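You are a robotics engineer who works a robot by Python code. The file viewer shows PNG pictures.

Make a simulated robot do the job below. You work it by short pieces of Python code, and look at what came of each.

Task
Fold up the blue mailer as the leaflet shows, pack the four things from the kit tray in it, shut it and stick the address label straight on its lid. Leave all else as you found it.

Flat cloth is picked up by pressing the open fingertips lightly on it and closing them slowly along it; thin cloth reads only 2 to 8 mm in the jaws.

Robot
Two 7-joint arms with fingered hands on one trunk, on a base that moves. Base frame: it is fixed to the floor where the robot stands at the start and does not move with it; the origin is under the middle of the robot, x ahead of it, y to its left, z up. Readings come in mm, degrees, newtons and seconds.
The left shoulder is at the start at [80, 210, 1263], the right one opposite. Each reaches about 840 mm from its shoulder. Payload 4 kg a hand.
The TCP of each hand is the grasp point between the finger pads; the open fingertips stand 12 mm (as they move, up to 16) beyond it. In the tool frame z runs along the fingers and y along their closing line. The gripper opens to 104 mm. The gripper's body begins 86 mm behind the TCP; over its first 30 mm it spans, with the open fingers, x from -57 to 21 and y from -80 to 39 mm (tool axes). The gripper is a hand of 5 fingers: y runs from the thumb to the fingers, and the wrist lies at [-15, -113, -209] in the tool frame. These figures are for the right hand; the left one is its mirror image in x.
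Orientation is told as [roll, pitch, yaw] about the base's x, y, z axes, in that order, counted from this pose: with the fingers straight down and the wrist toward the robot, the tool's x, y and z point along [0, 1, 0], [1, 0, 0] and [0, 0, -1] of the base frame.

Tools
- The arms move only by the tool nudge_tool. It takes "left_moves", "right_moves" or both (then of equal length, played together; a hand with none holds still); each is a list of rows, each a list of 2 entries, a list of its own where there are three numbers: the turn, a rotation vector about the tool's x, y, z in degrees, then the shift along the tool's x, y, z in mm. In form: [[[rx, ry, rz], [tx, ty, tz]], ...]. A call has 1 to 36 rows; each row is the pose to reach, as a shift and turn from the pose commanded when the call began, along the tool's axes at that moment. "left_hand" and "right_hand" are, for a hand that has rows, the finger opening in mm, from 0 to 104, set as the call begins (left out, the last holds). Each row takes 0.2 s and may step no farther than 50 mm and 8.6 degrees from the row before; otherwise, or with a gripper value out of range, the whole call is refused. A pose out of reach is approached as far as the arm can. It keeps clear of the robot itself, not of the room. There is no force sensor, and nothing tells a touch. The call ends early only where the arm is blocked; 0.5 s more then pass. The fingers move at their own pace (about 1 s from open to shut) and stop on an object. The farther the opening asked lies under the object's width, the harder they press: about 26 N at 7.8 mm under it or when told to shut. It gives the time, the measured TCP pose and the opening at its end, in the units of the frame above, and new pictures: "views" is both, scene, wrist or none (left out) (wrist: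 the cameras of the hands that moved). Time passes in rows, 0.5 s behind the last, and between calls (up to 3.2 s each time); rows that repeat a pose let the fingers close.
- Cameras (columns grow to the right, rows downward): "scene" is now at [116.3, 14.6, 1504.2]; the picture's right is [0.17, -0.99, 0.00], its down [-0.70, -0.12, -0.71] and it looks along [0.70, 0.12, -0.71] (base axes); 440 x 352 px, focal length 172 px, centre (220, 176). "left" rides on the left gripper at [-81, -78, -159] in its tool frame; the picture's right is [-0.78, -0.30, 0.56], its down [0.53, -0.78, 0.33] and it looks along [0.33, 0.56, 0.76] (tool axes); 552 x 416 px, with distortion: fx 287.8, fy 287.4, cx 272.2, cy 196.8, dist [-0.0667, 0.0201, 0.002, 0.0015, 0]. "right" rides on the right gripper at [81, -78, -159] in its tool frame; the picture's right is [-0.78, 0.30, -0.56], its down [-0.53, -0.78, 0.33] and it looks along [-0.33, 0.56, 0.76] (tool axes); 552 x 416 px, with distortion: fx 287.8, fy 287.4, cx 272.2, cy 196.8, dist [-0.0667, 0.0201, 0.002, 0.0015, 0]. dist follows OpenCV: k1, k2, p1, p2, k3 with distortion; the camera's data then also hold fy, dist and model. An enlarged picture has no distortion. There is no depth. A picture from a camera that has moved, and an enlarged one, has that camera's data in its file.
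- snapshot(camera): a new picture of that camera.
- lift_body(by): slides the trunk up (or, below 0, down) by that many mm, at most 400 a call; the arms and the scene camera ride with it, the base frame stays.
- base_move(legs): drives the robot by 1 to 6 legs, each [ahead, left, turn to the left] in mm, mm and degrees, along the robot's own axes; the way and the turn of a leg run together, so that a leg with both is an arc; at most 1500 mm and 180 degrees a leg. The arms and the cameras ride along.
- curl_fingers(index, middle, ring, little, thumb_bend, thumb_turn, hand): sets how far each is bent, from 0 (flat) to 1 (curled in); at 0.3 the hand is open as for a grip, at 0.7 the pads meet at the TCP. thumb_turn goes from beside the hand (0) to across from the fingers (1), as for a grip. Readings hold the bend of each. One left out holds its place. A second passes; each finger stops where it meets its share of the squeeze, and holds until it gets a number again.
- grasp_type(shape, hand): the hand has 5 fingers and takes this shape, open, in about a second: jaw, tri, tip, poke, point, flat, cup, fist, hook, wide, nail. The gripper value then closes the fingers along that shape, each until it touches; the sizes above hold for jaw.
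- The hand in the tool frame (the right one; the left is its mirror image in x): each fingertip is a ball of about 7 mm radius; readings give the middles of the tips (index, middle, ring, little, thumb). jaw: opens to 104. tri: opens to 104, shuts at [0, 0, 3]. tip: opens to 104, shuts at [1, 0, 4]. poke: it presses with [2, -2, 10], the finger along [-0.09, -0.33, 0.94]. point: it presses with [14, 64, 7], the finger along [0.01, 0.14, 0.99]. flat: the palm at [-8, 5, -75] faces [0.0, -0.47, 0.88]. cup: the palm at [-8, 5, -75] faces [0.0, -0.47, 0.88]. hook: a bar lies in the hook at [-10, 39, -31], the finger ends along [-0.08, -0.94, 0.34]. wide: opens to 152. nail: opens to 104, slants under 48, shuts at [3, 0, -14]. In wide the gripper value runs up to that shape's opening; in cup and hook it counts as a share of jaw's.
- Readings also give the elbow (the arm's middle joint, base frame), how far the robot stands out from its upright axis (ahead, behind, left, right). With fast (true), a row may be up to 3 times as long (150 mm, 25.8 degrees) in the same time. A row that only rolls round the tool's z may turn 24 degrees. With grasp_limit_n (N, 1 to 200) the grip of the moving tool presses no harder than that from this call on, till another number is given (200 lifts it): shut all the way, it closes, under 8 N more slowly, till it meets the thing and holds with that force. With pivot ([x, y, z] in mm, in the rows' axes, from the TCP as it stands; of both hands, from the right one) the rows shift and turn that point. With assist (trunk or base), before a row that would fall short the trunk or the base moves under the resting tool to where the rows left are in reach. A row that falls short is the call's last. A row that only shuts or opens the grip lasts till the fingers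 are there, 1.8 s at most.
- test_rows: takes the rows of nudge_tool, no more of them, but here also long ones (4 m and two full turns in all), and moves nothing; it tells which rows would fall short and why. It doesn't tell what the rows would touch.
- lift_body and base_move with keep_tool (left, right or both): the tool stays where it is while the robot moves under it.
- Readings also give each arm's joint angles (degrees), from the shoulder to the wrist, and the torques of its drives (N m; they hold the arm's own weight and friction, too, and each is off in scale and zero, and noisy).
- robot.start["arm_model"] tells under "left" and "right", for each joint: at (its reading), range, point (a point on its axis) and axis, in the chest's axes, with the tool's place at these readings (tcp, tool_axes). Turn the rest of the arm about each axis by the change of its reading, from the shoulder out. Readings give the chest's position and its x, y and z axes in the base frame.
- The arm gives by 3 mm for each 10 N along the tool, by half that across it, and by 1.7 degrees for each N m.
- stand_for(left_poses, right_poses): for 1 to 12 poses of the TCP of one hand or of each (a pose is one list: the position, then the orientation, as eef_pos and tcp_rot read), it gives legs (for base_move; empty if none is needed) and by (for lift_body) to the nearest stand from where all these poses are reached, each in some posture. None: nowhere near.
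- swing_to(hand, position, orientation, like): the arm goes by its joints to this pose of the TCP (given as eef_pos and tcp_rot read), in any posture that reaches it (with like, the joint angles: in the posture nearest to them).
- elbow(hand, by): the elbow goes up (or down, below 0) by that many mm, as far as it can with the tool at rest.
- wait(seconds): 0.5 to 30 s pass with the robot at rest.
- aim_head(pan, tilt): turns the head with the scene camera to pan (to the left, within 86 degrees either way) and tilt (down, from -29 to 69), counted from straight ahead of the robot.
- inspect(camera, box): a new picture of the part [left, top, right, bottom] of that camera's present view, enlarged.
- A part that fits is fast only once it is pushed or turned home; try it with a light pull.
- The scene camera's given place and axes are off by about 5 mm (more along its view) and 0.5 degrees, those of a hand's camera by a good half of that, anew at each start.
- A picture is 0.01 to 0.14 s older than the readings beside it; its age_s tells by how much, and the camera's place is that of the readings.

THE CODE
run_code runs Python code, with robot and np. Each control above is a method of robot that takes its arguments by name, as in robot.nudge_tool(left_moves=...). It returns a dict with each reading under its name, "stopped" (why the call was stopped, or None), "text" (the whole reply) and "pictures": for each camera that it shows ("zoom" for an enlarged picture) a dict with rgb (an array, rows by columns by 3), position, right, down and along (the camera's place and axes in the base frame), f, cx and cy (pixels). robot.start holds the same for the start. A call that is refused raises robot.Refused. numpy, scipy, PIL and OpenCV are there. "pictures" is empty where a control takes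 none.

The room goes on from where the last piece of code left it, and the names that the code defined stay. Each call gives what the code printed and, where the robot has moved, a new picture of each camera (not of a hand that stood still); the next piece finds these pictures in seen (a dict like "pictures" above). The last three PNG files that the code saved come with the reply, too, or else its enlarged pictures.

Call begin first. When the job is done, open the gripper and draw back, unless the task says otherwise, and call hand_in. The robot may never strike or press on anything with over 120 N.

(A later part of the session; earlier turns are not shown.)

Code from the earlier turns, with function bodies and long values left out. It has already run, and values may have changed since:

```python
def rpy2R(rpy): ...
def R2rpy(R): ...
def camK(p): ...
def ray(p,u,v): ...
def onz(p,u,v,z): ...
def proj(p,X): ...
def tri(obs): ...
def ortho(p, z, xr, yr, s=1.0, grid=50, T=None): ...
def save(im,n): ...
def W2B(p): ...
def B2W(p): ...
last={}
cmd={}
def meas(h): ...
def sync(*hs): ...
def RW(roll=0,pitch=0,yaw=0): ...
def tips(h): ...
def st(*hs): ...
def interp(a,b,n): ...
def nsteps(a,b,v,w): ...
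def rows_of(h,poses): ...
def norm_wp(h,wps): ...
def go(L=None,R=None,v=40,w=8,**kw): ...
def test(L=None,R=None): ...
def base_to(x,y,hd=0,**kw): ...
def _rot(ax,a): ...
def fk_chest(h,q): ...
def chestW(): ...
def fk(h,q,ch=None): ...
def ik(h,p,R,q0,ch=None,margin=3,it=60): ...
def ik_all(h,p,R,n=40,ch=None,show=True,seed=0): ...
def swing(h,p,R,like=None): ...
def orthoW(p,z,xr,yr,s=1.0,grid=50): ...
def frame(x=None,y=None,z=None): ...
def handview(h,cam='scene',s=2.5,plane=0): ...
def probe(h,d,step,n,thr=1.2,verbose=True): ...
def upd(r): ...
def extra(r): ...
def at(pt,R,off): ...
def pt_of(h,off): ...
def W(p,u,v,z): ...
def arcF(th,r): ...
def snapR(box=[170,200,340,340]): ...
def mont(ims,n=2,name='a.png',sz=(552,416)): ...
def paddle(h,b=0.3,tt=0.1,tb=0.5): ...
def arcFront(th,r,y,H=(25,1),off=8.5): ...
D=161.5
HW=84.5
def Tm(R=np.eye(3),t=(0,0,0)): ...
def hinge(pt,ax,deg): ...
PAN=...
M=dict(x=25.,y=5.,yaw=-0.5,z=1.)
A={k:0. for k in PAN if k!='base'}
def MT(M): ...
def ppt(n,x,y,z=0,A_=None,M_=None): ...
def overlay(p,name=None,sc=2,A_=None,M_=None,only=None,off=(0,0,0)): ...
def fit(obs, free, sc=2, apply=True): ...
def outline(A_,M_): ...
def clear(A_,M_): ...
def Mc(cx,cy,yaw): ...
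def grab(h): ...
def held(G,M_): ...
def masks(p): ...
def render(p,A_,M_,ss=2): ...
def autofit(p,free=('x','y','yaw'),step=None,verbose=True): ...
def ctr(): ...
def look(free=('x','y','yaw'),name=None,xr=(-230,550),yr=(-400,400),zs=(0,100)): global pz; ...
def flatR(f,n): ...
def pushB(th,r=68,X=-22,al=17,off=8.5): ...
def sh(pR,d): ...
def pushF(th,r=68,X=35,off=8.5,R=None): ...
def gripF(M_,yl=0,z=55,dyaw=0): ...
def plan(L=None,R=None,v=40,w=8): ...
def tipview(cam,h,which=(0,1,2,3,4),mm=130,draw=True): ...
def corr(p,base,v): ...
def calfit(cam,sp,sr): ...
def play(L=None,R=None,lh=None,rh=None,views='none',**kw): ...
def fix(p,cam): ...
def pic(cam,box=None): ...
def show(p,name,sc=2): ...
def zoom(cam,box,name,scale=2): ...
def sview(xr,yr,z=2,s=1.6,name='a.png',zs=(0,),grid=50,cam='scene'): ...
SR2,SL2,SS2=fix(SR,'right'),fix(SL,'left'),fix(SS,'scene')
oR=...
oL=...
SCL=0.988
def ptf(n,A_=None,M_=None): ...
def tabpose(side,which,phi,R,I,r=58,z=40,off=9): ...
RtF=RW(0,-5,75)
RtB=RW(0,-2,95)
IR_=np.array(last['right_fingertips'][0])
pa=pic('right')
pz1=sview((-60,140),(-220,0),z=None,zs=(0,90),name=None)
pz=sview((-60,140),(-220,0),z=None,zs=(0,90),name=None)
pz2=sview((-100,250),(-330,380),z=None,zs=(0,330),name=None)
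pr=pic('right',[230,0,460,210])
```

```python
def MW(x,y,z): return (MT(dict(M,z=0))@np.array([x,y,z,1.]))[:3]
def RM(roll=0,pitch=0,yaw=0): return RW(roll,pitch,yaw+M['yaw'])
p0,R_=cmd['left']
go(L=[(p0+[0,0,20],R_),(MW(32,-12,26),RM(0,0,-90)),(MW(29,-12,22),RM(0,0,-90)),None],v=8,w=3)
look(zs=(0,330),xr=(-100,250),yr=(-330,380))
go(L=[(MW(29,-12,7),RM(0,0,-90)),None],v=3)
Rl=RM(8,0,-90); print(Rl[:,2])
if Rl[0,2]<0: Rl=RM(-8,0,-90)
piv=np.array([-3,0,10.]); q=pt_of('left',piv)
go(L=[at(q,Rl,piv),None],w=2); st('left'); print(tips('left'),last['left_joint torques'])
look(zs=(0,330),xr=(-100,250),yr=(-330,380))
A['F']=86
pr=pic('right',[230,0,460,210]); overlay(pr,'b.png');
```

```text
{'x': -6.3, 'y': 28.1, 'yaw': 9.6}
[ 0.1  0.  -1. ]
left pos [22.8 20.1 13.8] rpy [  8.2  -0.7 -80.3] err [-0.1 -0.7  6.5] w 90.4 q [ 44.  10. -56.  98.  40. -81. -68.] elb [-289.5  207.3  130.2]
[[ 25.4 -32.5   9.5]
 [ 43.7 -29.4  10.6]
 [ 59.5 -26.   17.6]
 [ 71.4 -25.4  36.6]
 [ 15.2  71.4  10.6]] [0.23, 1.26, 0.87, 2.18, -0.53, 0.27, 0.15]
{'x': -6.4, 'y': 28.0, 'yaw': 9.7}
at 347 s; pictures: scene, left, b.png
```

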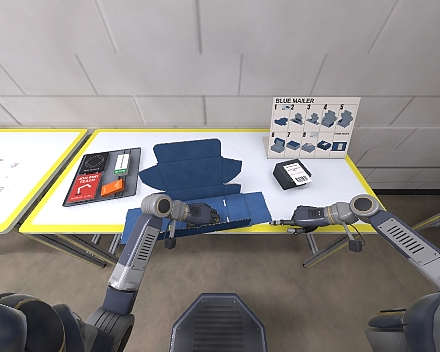

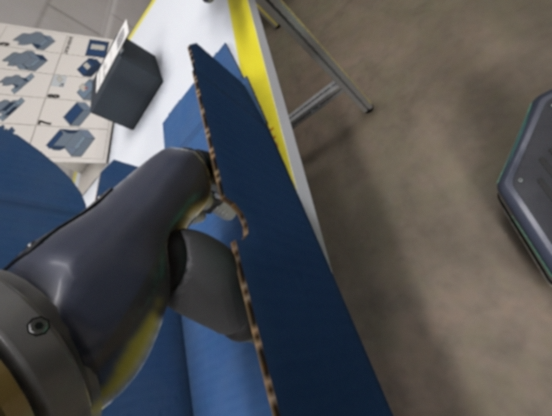

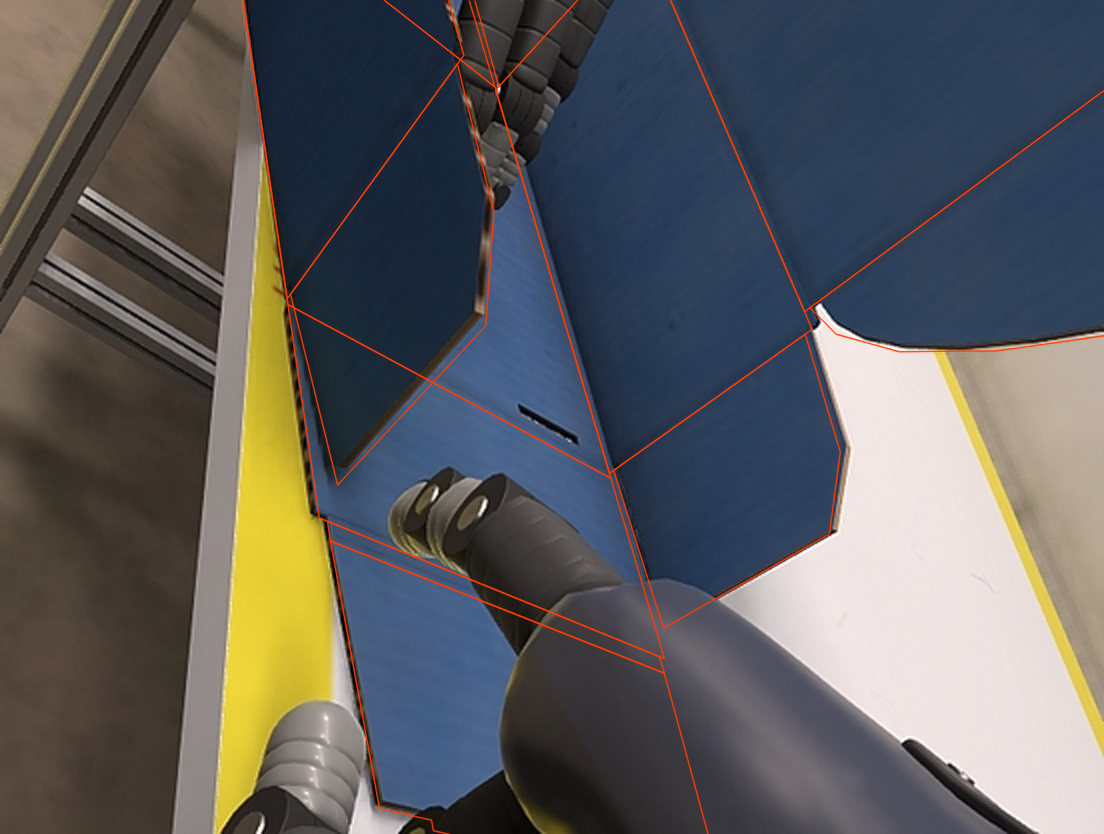

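```python
A['F']=85
RtF=RM(0,8,70)
tp=lambda p,z=20,r=58: tabpose('R','F',p,RtF,IR_,z=z,r=r)
go(R=[sh(tp(-20),[-10,-70,25]),sh(tp(-15),[-5,-10,0]),tp(-3),None],v=20); st('right'); print(last['right_joint torques'])
go(R=[tp(p) for p in (5,13,22,31,40)]+[None],v=20); print(last['right_fingertips'][0],last['right_joint torques'])
A['tFR']=38
pz=sview((-30,170),(-220,0),z=None,zs=(0,90),name=None); overlay(pz,'a.png');
```

```text
right pos [   2.9 -251.8    9.7] rpy [ 0.2  8.  79.8] err [-0.9 -2.5 -0.3] w 50.2 q [  69.   66. -111.   95.   87.  -54.  -56.] elb [-223.3 -518.7  314.1]
[0.51, 9.23, 3.83, 4.73, 0.47, 0.47, 0.09]
[12.5, 99.1, -28.5] [0.58, 10.43, 4.02, 5.16, 0.67, 0.68, 0.14]
at 352 s; pictures: scene, right, a.png
```

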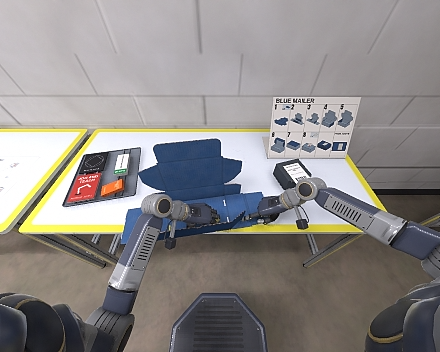

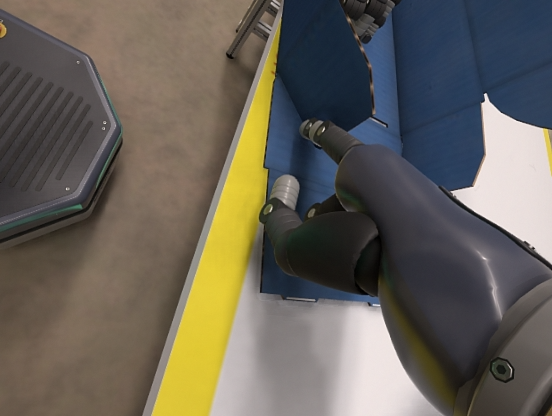

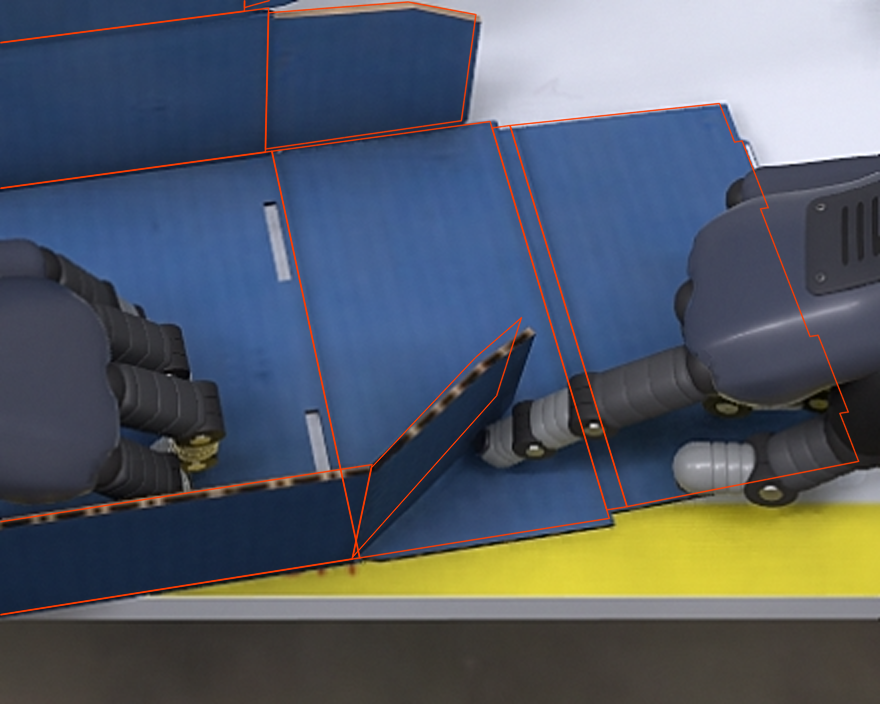

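```python
go(R=[tp(p) for p in (25,10,0)],v=20)
p0,R_=cmd['left']; ey=MT(M)[:3,1]; ex=MT(M)[:3,0]
go(L=[(p0+[0,0,11]+4*ex,R_),(p0+[0,0,11]+20*ey+4*ex,R_),(p0+20*ey+[0,0,4]+2*ex,R_),(p0+20*ey+[0,0,-1],R_),None],v=6)
A['tFR']=10
look(zs=(0,330),xr=(-100,250),yr=(-330,380))
go(R=[tp(p,z=np.interp(p,[40,90],[20,26])) for p in range(10,101,10)]+[None],v=20); print(last['right_fingertips'][0],last['right_joint torques'])
A['tFR']=95
pz=sview((-30,170),(-220,0),z=None,zs=(0,90),name=None); overlay(pz,'a.png');
```

```text
{'x': -7.1, 'y': 27.8, 'yaw': 9.5}
[5.9, 95.7, -24.7] [0.83, 9.99, 3.98, 4.38, 0.56, 0.5, 0.05]
at 359 s; pictures: scene, right, left, a.png
```

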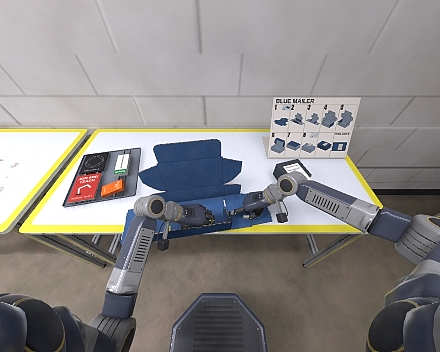

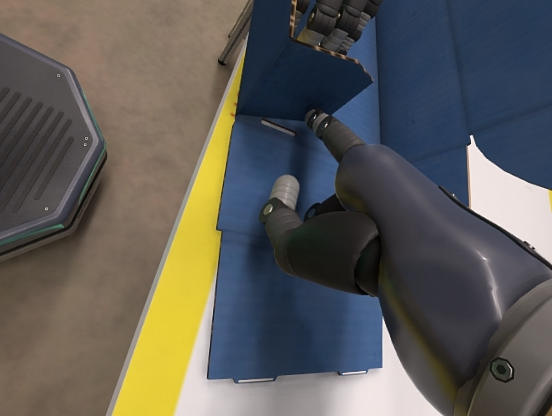

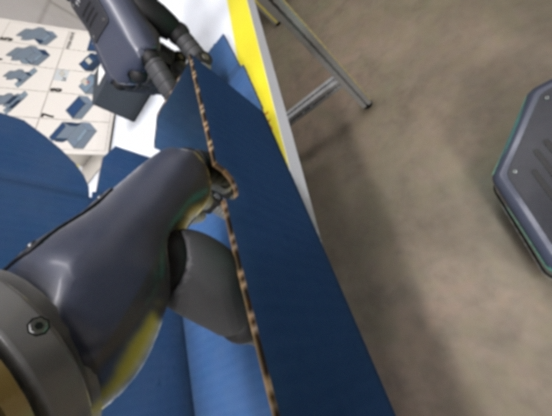

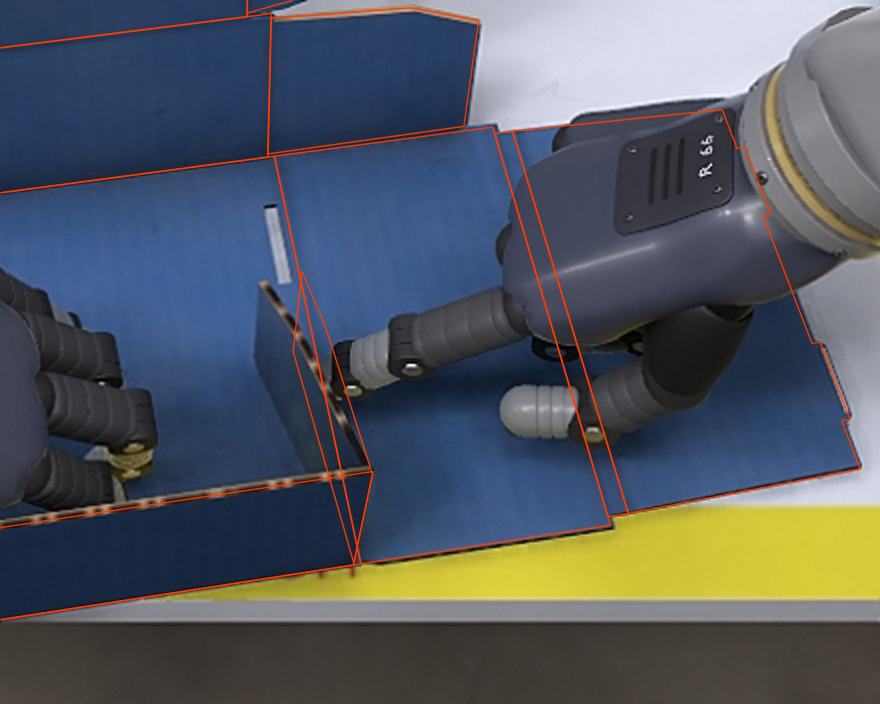

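```python
go(R=[tp(p,z=26) for p in (110,122)]+[None],v=20)
pz1=sview((-30,170),(-220,0),z=None,zs=(0,90),name='b.png')
go(R=[tp(p,z=26) for p in (110,95,80,65)]+[sh(tp(65,z=26),[0,-60,30]),None],v=20)
A['tFR']=85
pz=sview((-30,170),(-220,0),z=None,zs=(0,90),name=None); overlay(pz,'a.png');
```

```text
at 362 s; pictures: scene, right, b.png, a.png
```

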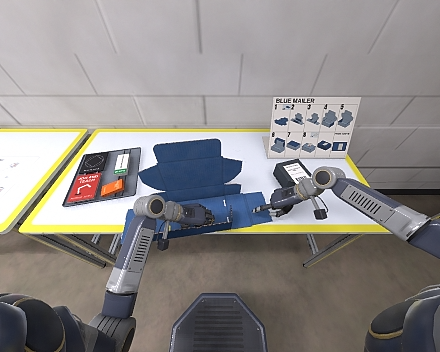

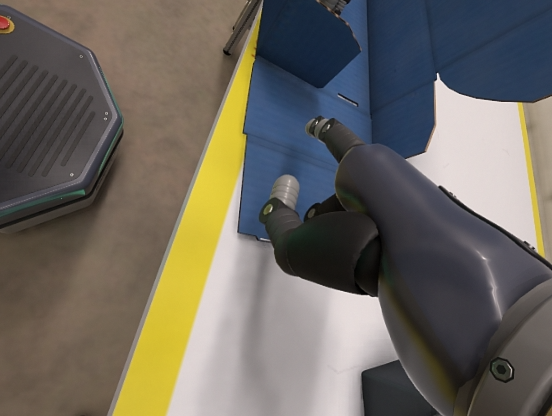

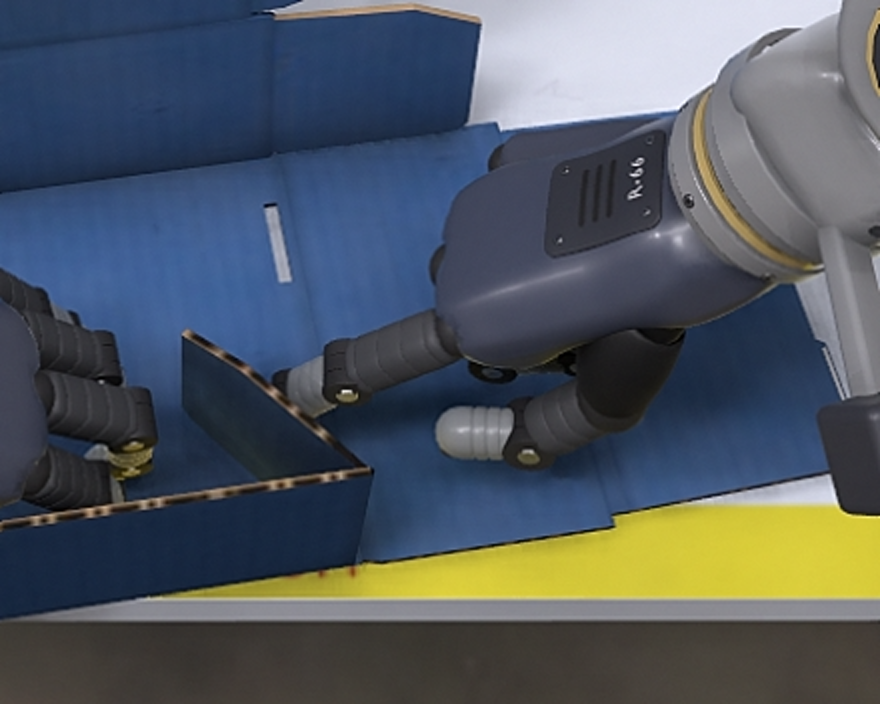

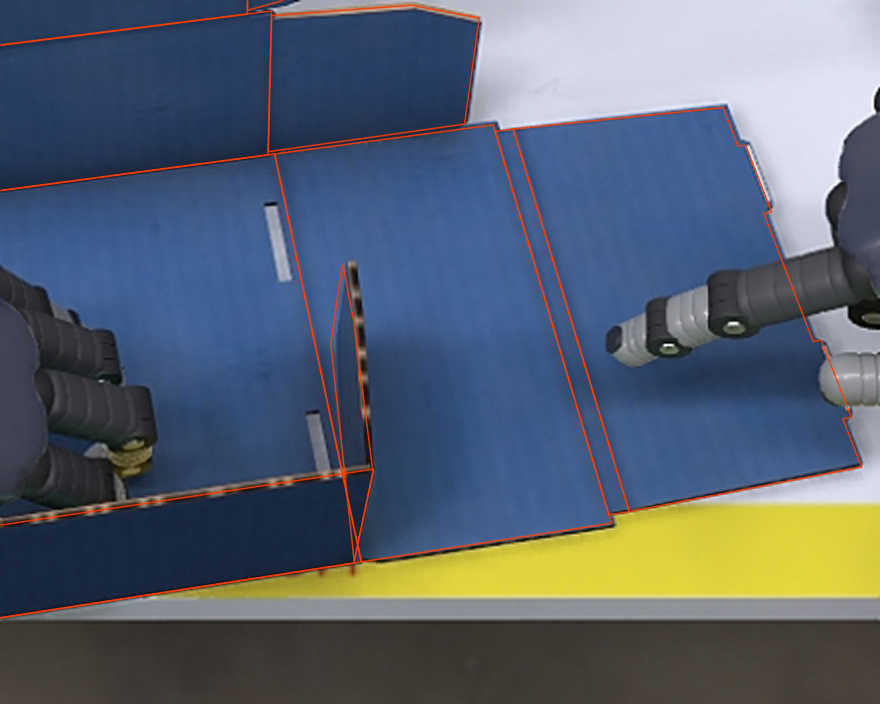

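```python
A['tFR']=83
p0,R_=cmd['left']
go(L=[(p0+[0,0,22]+8*ex,R_),(MW(80,8,35),RM(0,0,-90))],R=[sh(tp(65,z=26),[0,-70,80])],v=15,w=4)
r=upd(robot.base_move(legs=[[70,0,0]],keep_tool='both')); st(); sync()
go(L=[(MW(99,8,24),RM(0,0,-90)),None],v=8); 
look(free=('x','y','yaw','B'),zs=(0,330),xr=(-100,250),yr=(-330,380))
go(L=[(MW(99,8,6.5),RM(0,0,-90)),None],v=3); st('left'); print(tips('left'),last['left_joint torques'])
tb=lambda p,z=20,r=58: tabpose('R','B',p,RM(0,8,np.interp(p,[0,60],[92,75])),IR_,z=z,r=r)
test(R=[sh(tb(-20),[0,-60,30]),tb(-15),tb(0),tb(60),tb(125)])
go(R=[sh(tb(-20),[0,-60,40]),sh(tb(-15),[0,-30,0]),tb(-15),tb(-4),None],v=20); st('right')
pz=sview((40,260),(-240,0),z=None,zs=(0,90),name=None); overlay(pz,'a.png');
```

```text
left pos [74.4 51.1 32.8] rpy [ -0.1  -0.1 -80.5] err [ 4.   2.3 -2.2] w 91.4 q [ 47.  13. -55. 100.  46. -93. -64.] elb [-209.8  219.8  129.5]
right pos [  59.8 -285.9   95.2] rpy [ 0.2  8.  79.8] err [ 1.9 -0.6 -0.7] w 50.3 q [  76.   76. -103.  105.   96.  -64.  -55.] elb [-186.3 -544.3  358.3]
{'x': -5.3, 'y': 28.0, 'yaw': 9.5, 'B': 88.5}
left pos [87.7 50.9 12.4] rpy [  0.1  -1.  -80.6] err [-3.3 -1.4  5.9] w 87.0 q [ 46.  15. -54.  94.  48. -88. -67.] elb [-198.4  225.3  134. ]
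[[ 90.   -0.7   9.8]
 [105.7   1.6  10.4]
 [124.3   4.6  12.5]
 [138.7   5.7  29.6]
 [ 77.7 104.3   9.6]] [0.41, 1.99, 1.43, 2.95, -0.53, 0.32, 0.09]
every row is in reach
right fingertips at the last pose, as now bent (base frame): [[713.0, 164.0, 821.0], [759.0, 76.0, 868.0], [775.0, 79.0, 874.0], [787.0, 82.0, 878.0], [724.0, 101.0, 833.0]]
right pos [ 224.4 -213.    11.6] rpy [ -0.1   8.2 101.6] err [-1.7  0.4  1.6] w 50.3 q [ 31.  68. -94.  50. 105. -70. -90.] elb [  -6.  -414.3  316.5]
at 374 s; pictures: scene, right, left, a.png
```

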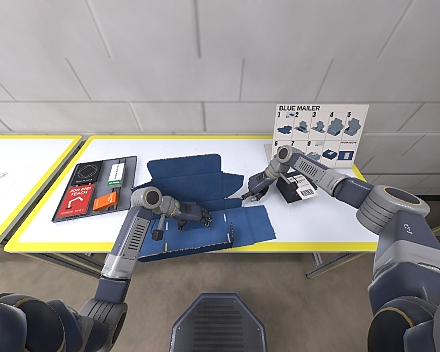

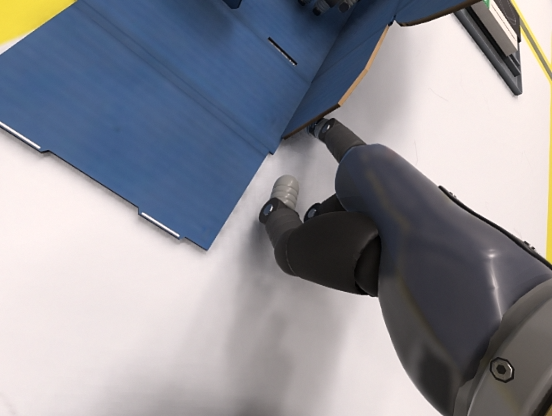

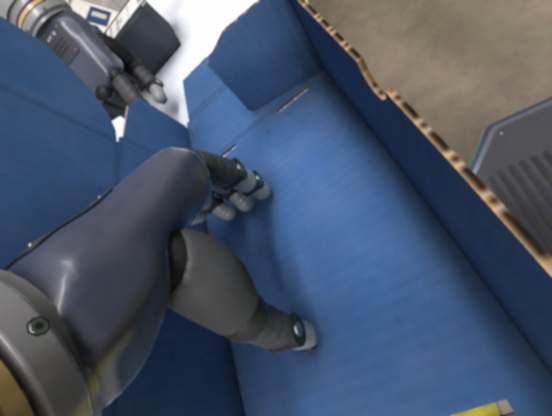

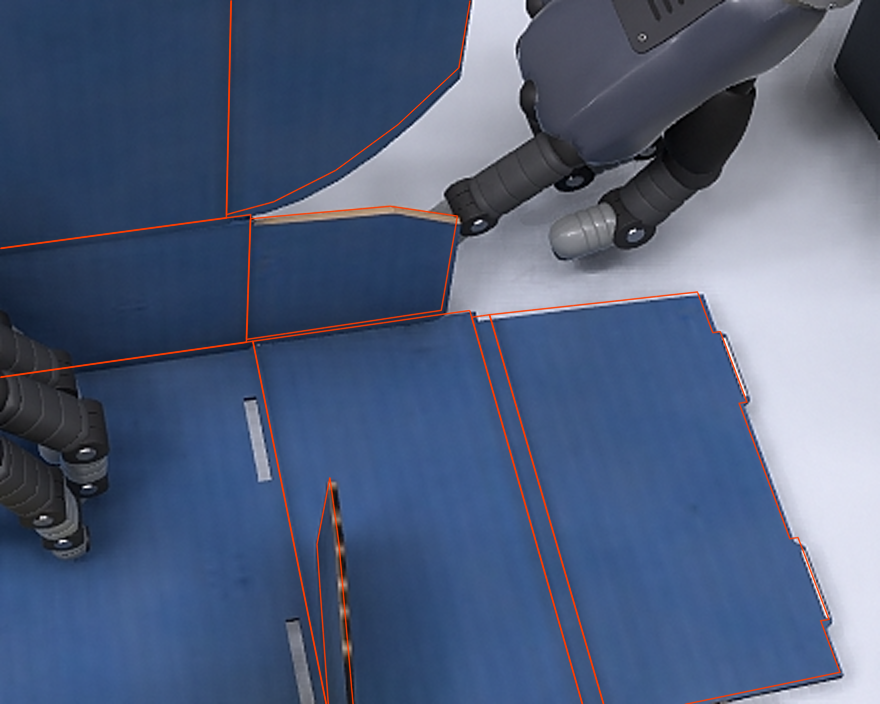

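```python
go(R=[tb(p) for p in (5,13,22,31,40)]+[None],v=20); print(last['right_fingertips'][0],last['right_joint torques'])
A['tBR']=35
pz=sview((40,260),(-240,0),z=None,zs=(0,90),name=None); overlay(pz,'a.png');
```

```text
[12.2, 96.5, -24.8] [0.24, 11.24, 4.02, 4.14, 0.81, -0.06, 0.03]
at 376 s; pictures: scene, right, a.png
```

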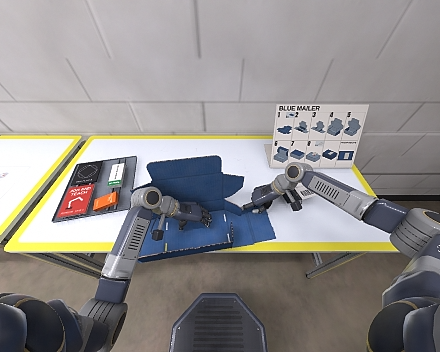

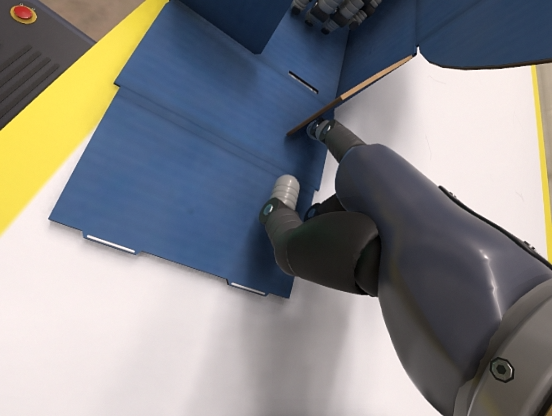

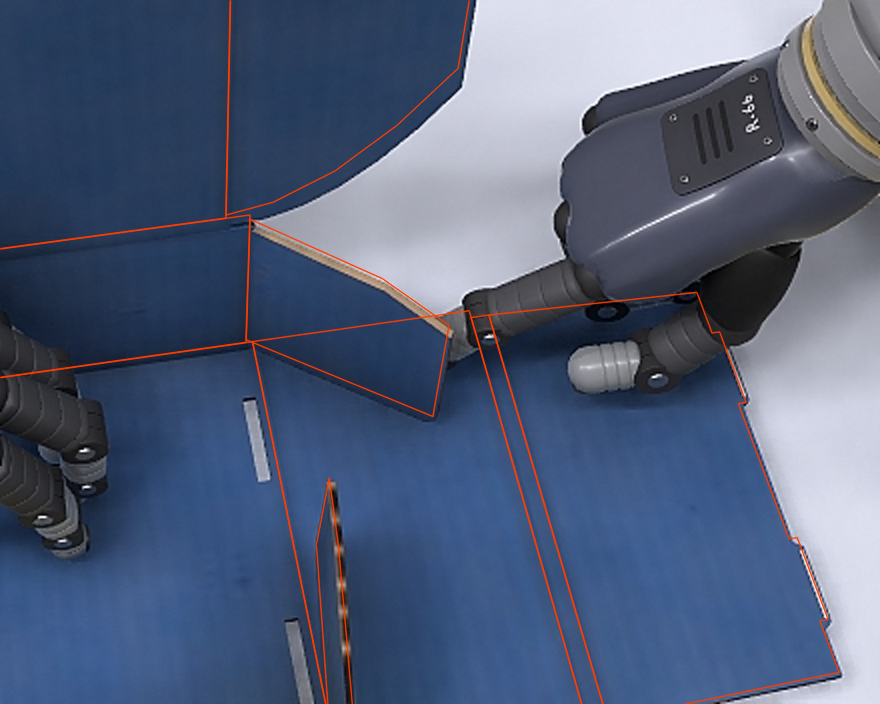

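```python
go(R=[tb(p,z=np.interp(p,[40,90],[20,24])) for p in (50,60,70,80,90,100,110,120)]+[None],v=20); print(last['right_fingertips'][0],last['right_joint torques'])
A['tBR']=127
pz1=sview((40,260),(-240,0),z=None,zs=(0,90),name=None); overlay(pz1,'b.png');
```

```text
[4.1, 102.3, -33.9] [0.82, 10.72, 4.65, 4.39, 0.5, 0.86, 0.11]
at 380 s; pictures: scene, right, b.png
```

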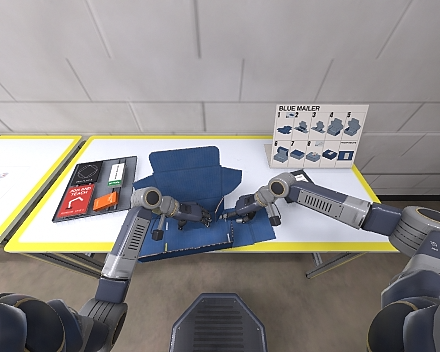

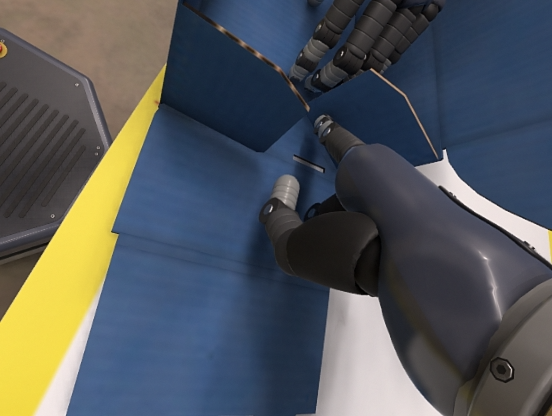

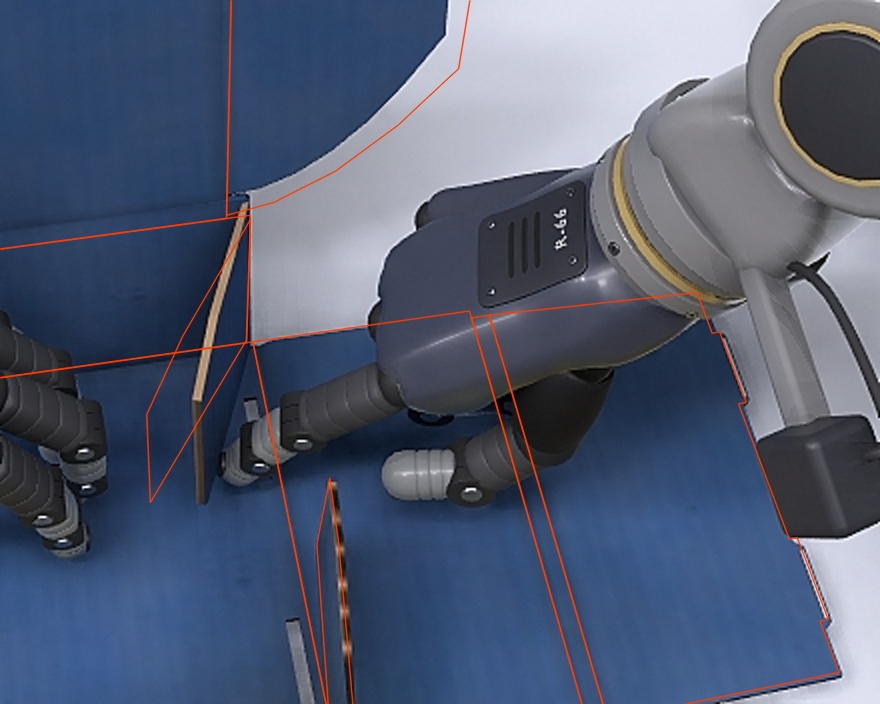

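```python
fit([(pz1,'B',D+HW,-122,246,196),(pz1,'tBR',D+66,-197.5,196,402),(pz1,'tBR',D+3,-197.5,202,501)],['B','tBR'])
go(R=[tb(p,z=24,r=61) for p in (128,136)]+[None],v=20); print(last['right_fingertips'][0],last['right_joint torques'])
A['tBR']=127
pz1=sview((40,260),(-240,0),z=None,zs=(0,90),name=None); overlay(pz1,'b.png');
```

```text
{'B': 82.2, 'tBR': 112.4} res [0.8 0.5 2.3]
[14.7, 100.4, -31.8] [0.4, 11.56, 4.76, 4.15, 0.48, 0.72, 0.14]
at 382 s; pictures: scene, right, b.png
```

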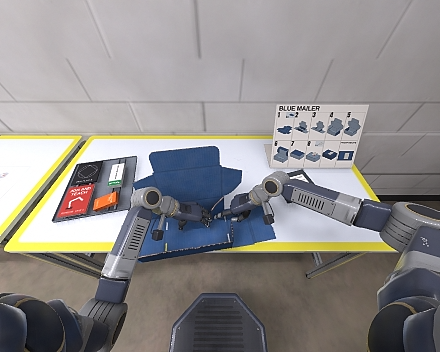

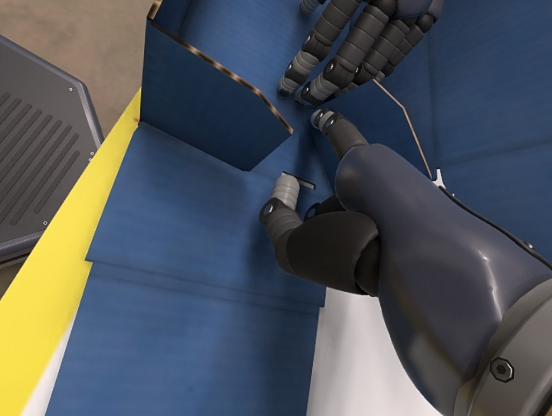

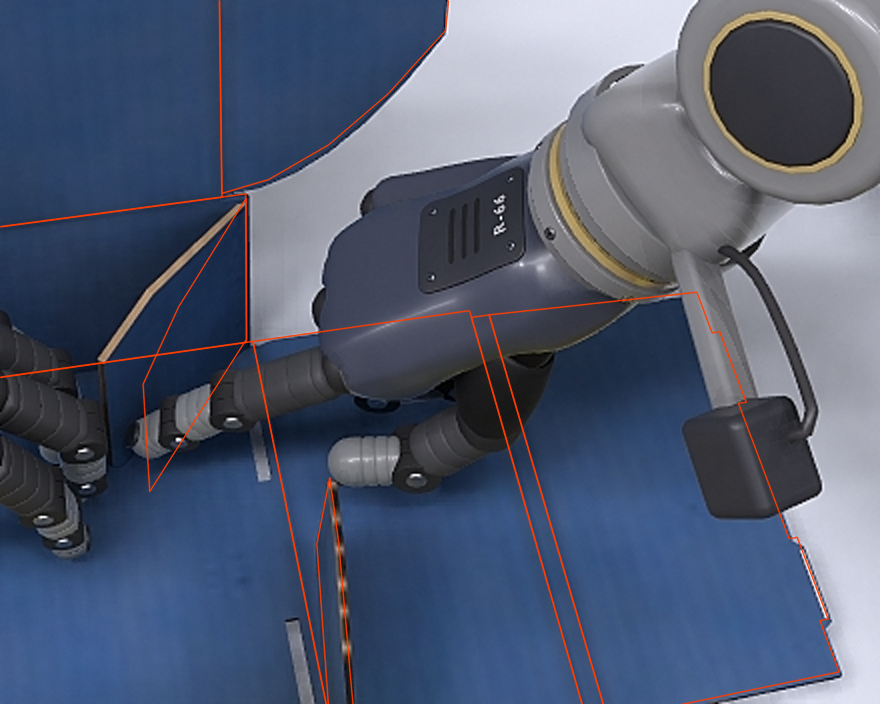

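```python
fit([(pz1,'B',D+HW,-122,246,196),(pz1,'tBR',D+66,-197.5,101,360),(pz1,'tBR',D+78,-172,150,292)],['B','tBR'])
go(R=[tb(p,z=24,r=58) for p in (120,105,90,75,62)]+[sh(tb(62,z=26),[0,-60,30]),None],v=20)
A['tBR']=92;A['B']=88
pz=sview((-20,260),(-240,0),z=None,zs=(0,90),name=None); overlay(pz,'a.png');
```

```text
{'B': 82.5, 'tBR': 140.4} res [0.5 0.4 0.2]
at 384 s; pictures: scene, right, a.png
```

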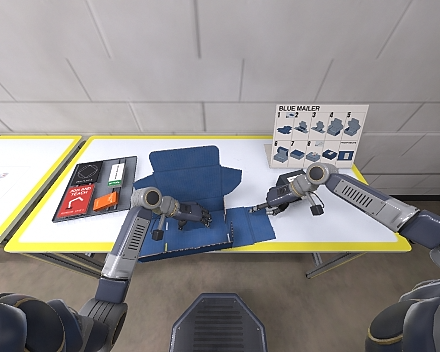

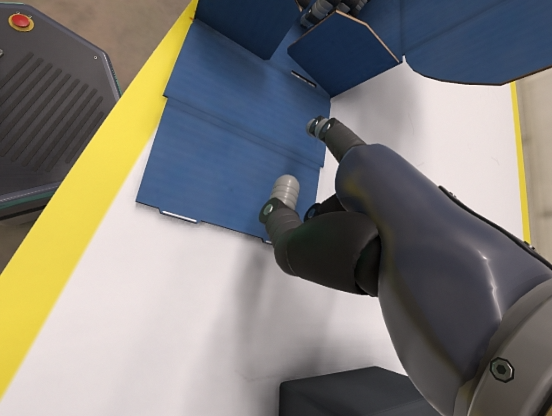

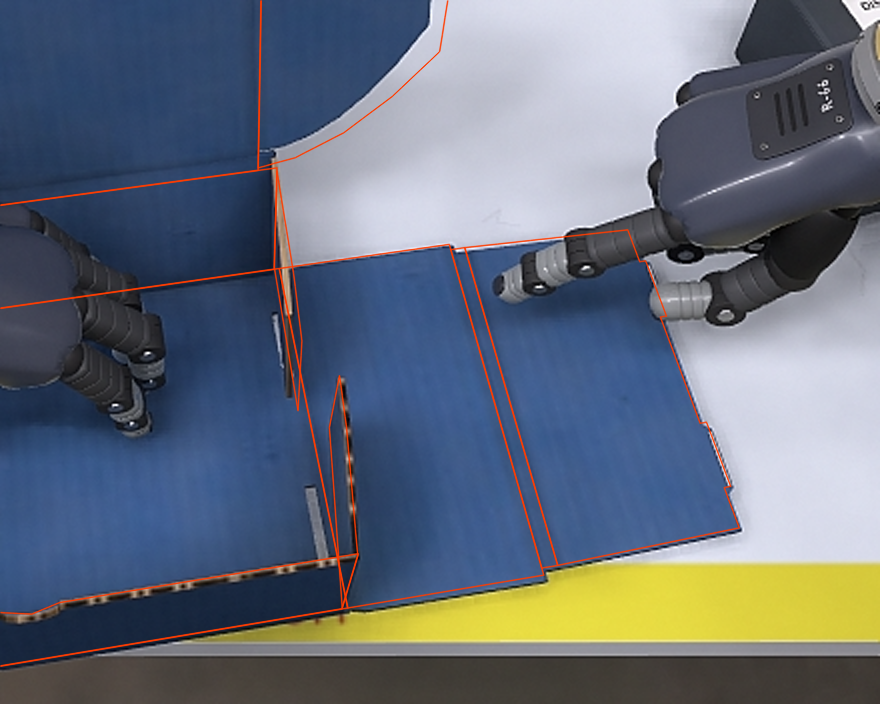

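```python
A['tBR']=95;A['B']=83
p0,R_=cmd['left']
go(L=[(p0+[0,0,15]-12*ex,R_),(MW(70,20,140),R_),(MW(20,150,150),RM(0,0,-75)),(MW(-20,280,140),RM(0,0,-70))],R=[sh(tb(62,z=26),[-30,-70,120])],v=25)
upd(robot.grasp_type(shape='jaw',hand='right')); upd(robot.grasp_type(shape='point',hand='left')); upd(robot.curl_fingers(index=0,hand='left'))
base_to(-375,40); upd(robot.wait(seconds=1)); sync()
IL_=np.array(last['left_fingertips'][0]); print(IL_)
look(free=('x','y','yaw','B'),zs=(0,330),xr=(-100,250),yr=(-330,380),name='a.png')
ey=MT(M)[:3,1]; ex=MT(M)[:3,0]
test(R=[(MW(20,-150,150),RM(0,0,60)),(MW(40,-8,140),RM(0,0,90)),(MW(29,-8,7),RM(-8,0,90)),(MW(99,-8,7),RM(0,0,90))])
```

```text
>> ["left hand out of reach, approached as far as the arm can: row 19 (row 19: the arm would meet the robot's body; short by 16.0 mm and 1.0 degrees)"]
STOPPED: None
left pos [-47.4 244.7 144.5] rpy [  0.2   0.1 -62.4] err [0. 0. 0.] w 91.3 q [ 107.  102. -118.  124.  127.  -41.  -75.] elb [-337.5  441.2  499.5]
right pos [ 105.6 -276.2  134.7] rpy [ 0.   8.2 84.5] err [0. 0. 0.] w 50.3 q [ 66.  80. -96.  97. 104. -69. -59.] elb [-133.1 -529.7  379.8]
Traceback (most recent call last):
  File "code74", line 3, in <module>
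    go(L=[(p0+[0,0,15]-12*ex,R_),(MW(70,20,140),R_),(MW(20,150,150),RM(0,0,-75)),(MW(-20,280,140),RM(0,0,-70))],R=[sh(tb(62,z=26),[-30,-70,120])],v=25)
    ~~^^^^^^^^^^^^^^^^^^^^^^^^^^^^^^^^^^^^^^^^^^^^^^^^^^^^^^^^^^^^^^^^^^^^^^^^^^^^^^^^^^^^^^^^^^^^^^^^^^^^^^^^^^^^^^^^^^^^^^^^^^^^^^^^^^^^^^^^^^^^^^^^^
  File "code6", line 62, in go
    Lo,Ro=plan(L,R,v,w); return play(Lo,Ro,**kw)
                                ~~~~^^^^^^^^^^^^
  File "code60", line 14, in play
    print('STOPPED:',r['stopped']); sync(*([ 'left'] if L else [])+(['right'] if R else [])); st(); raise RuntimeError('move cut short')
                                                                                                    ^^^^^^^^^^^^^^^^^^^^^^^^^^^^^^^^^^^^
RuntimeError: move cut short
at 390 s; pictures: scene, right, left
```

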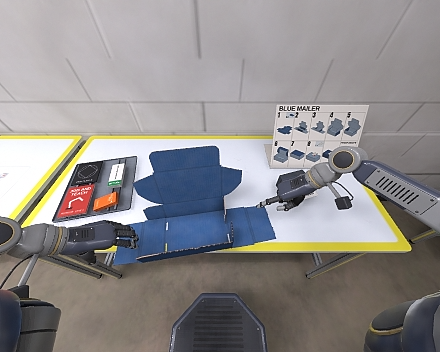

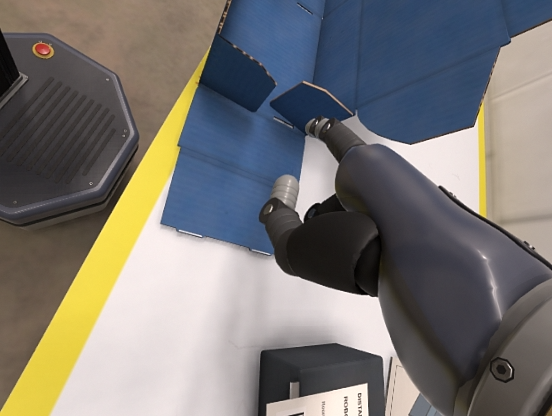

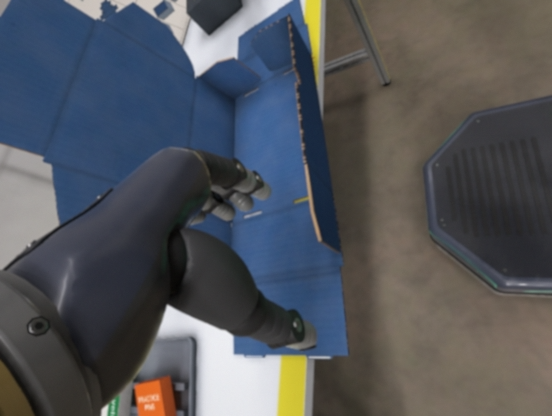

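```python
upd(robot.grasp_type(shape='jaw',hand='right')); upd(robot.grasp_type(shape='point',hand='left')); upd(robot.curl_fingers(index=0,hand='left'))
base_to(-375,40); upd(robot.wait(seconds=1)); sync(); st()
IL_=np.array(last['left_fingertips'][0]); print(IL_)
look(free=('x','y','yaw','B'),zs=(0,330),xr=(-100,250),yr=(-330,380),name='a.png')
ey=MT(M)[:3,1]; ex=MT(M)[:3,0]
test(R=[(MW(40,-8,140),RM(0,0,90)),(MW(29,-8,7),RM(-8,0,90)),(MW(99,-8,7),RM(0,0,90))])
tpL=lambda p,z=20,r=58: tabpose('L','F',p,RM(0,8,-70),IL_,z=z,r=r)
test(L=[sh(tpL(-20),[-10,70,40]),tpL(-15),tpL(45),tpL(90),tpL(125)])
```

```text
base [-376.7   42.3] -3.552713678800501e-15 None
left pos [-107.1  327.4  144.4] rpy [  0.1   0.2 -62.4] err [0. 0. 0.] w 50.5 q [ 107.  102. -118.  124.  126.  -41.  -74.] elb [-399.4  520.9  500.6]
right pos [  46.  -194.2  135.2] rpy [ 0.   8.2 84.5] err [0. 0. 0.] w 98.8 q [ 66.  80. -96.  97. 104. -69. -59.] elb [-196.  -449.8  380.8]
[-12.3  95.9 -24.3]
{'x': -5.1, 'y': 27.1, 'yaw': 9.8, 'B': 80.5}
every row is in reach
right fingertips at the last pose, as now bent (base frame): [[627.0, 282.0, 804.0], [641.0, 291.0, 803.0], [656.0, 300.0, 806.0], [670.0, 305.0, 825.0], [693.0, 183.0, 806.0]]
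every row is in reach
left fingertips at the last pose, as now bent (base frame): [[569.0, 298.0, 823.0], [507.0, 376.0, 870.0], [515.0, 389.0, 876.0], [524.0, 398.0, 880.0], [516.0, 334.0, 835.0]]
at 397 s; pictures: scene, right, left, a.png
```

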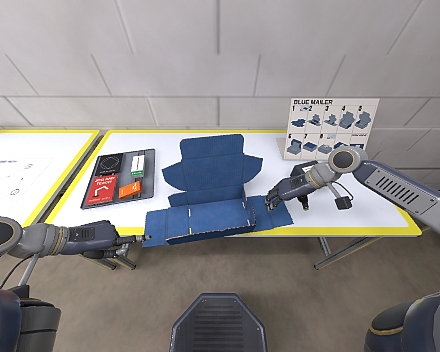

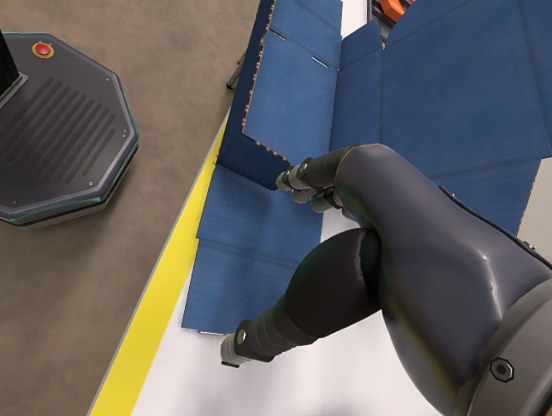

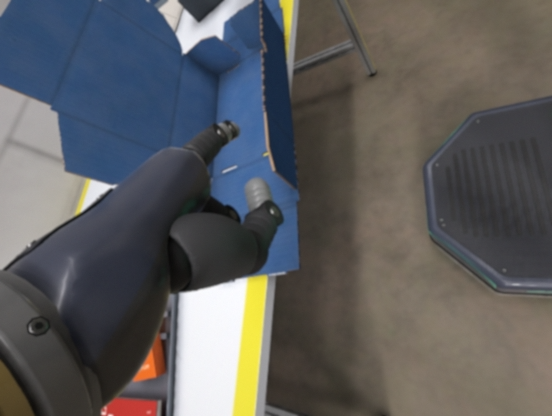

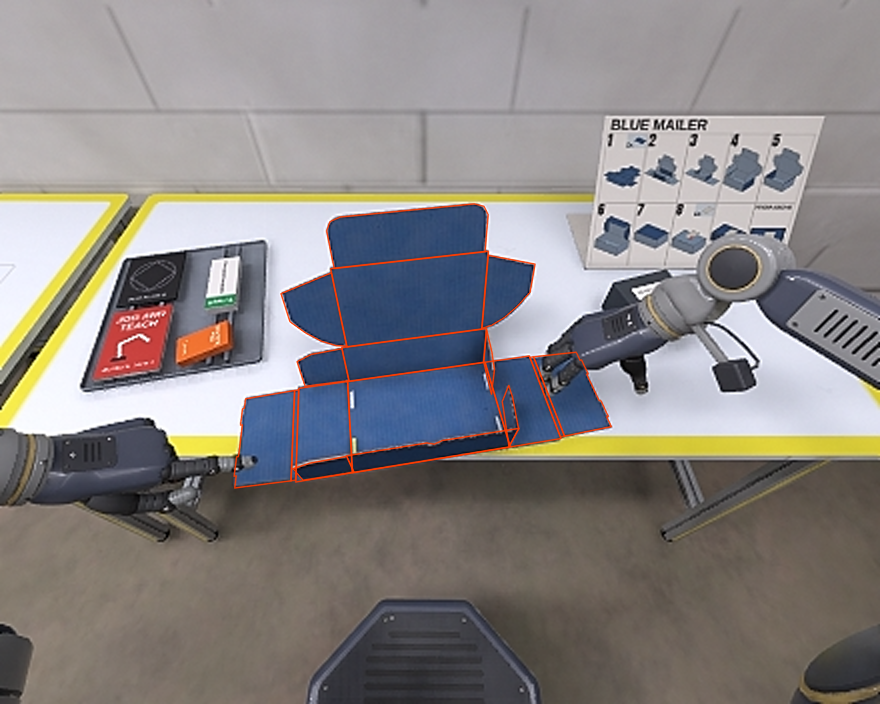

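```python
go(R=[(MW(45,-8,140),RM(0,0,90)),(MW(40,-8,26),RM(0,0,90)),(MW(29,-8,22),RM(0,0,90)),None],rh=90,v=20); print(tips('right'),last['right_joint torques'])
go(R=[(MW(29,-8,6),RM(0,0,90)),None],v=3)
Rr=RM(-8,0,90); print(Rr[:,2]); piv=np.array([3,0,10.]); q=pt_of('right',piv)
go(R=[at(q,Rr,piv),None],w=2); st('right'); print(tips('right'),last['right_joint torques'])
A['F']=85
look(zs=(0,330),xr=(-100,250),yr=(-330,380))
go(L=[sh(tpL(-20),[-20,70,50]),sh(tpL(-15),[-5,10,0]),tpL(-3),None],v=20); st('left')
go(L=[tpL(p) for p in (5,13,22,31,40)]+[None],v=20); print(last['left_fingertips'][0])
A['tFL']=35
pz=sview((-70,130),(60,300),z=None,zs=(0,90),name=None); overlay(pz,'a.png');
```

```text
[[  9.4  75.3  16.8]
 [ 25.9  77.6  17.1]
 [ 42.7  80.7  20.4]
 [ 57.7  82.8  37.7]
 [ 32.6 -27.8  17.5]] [0.9, 10.92, 3.95, 5.03, 0.56, 0.41, 0.13]
[ 0.1  0.  -1. ]
right pos [22.5 24.8 14. ] rpy [-8.2 -0.6 99.9] err [-1.   0.9  7.7] w 93.3 q [  40.   61. -108.   91.   85.  -43.  -56.] elb [-102.3 -353.4  289.4]
[[  8.5  75.8   9.7]
 [ 26.   82.5  12.2]
 [ 40.9  81.2  18. ]
 [ 53.4  82.8  37.2]
 [ 32.2 -27.2  10.1]] [0.11, 6.82, 0.1, 2.35, -0.49, 0.08, 0.03]
{'x': -5.8, 'y': 28.0, 'yaw': 9.7}
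left pos [-88.6 291.7  13. ] rpy [  0.2   7.9 -60.4] err [-1.4 -1.   2. ] w 50.5 q [  83.   87. -138.  116.   81.  -22.  -32.] elb [-271.8  549.4  419.8]
[-12.8, 95.0, -24.0]
at 409 s; pictures: scene, right, left, a.png
```

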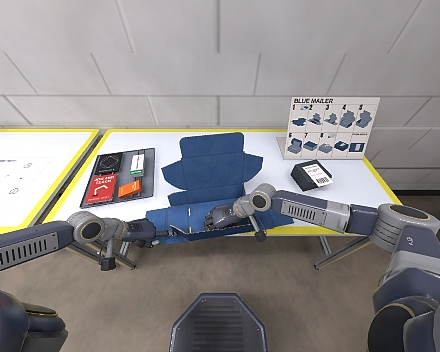

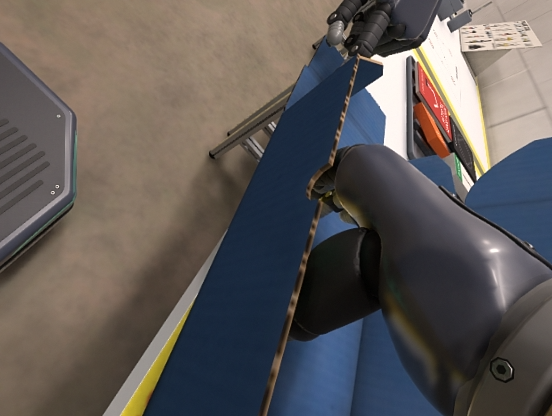

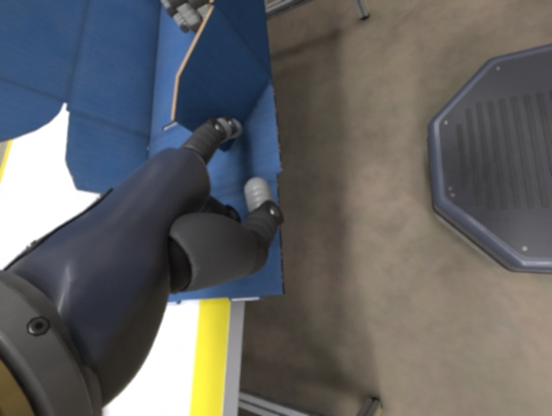

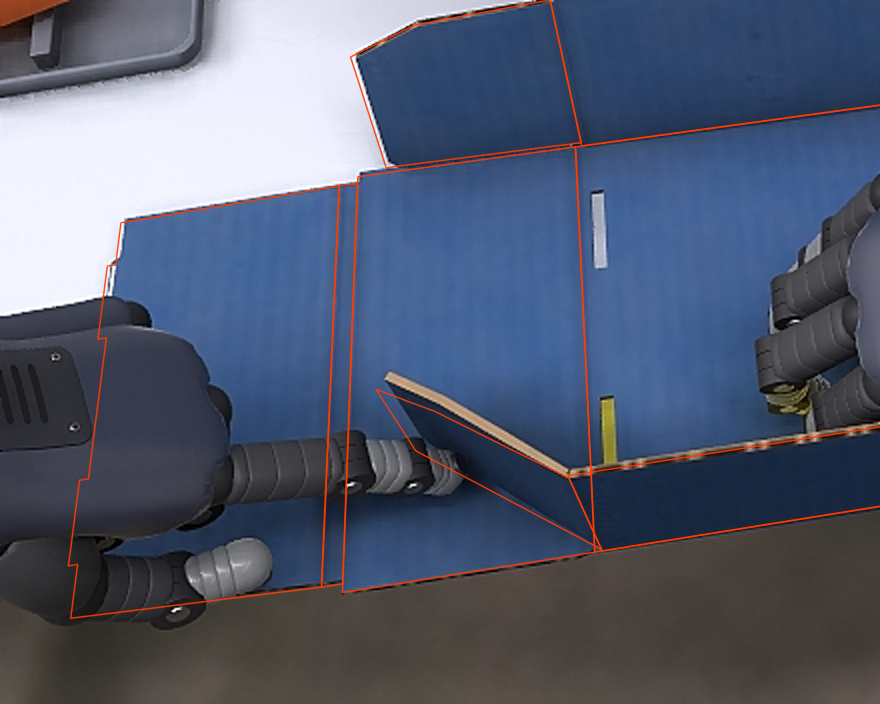

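```python
go(L=[tpL(p,z=np.interp(p,[40,90],[20,26])) for p in (50,60,70,80,90,100,110,118)]+[None],v=20); print(last['left_fingertips'][0])
A['tFL']=125
pz=sview((-70,130),(60,300),z=None,zs=(0,90),name=None); overlay(pz,'a.png');
```

```text
[-17.0, 99.2, -28.5]
at 413 s; pictures: scene, left, a.png
```

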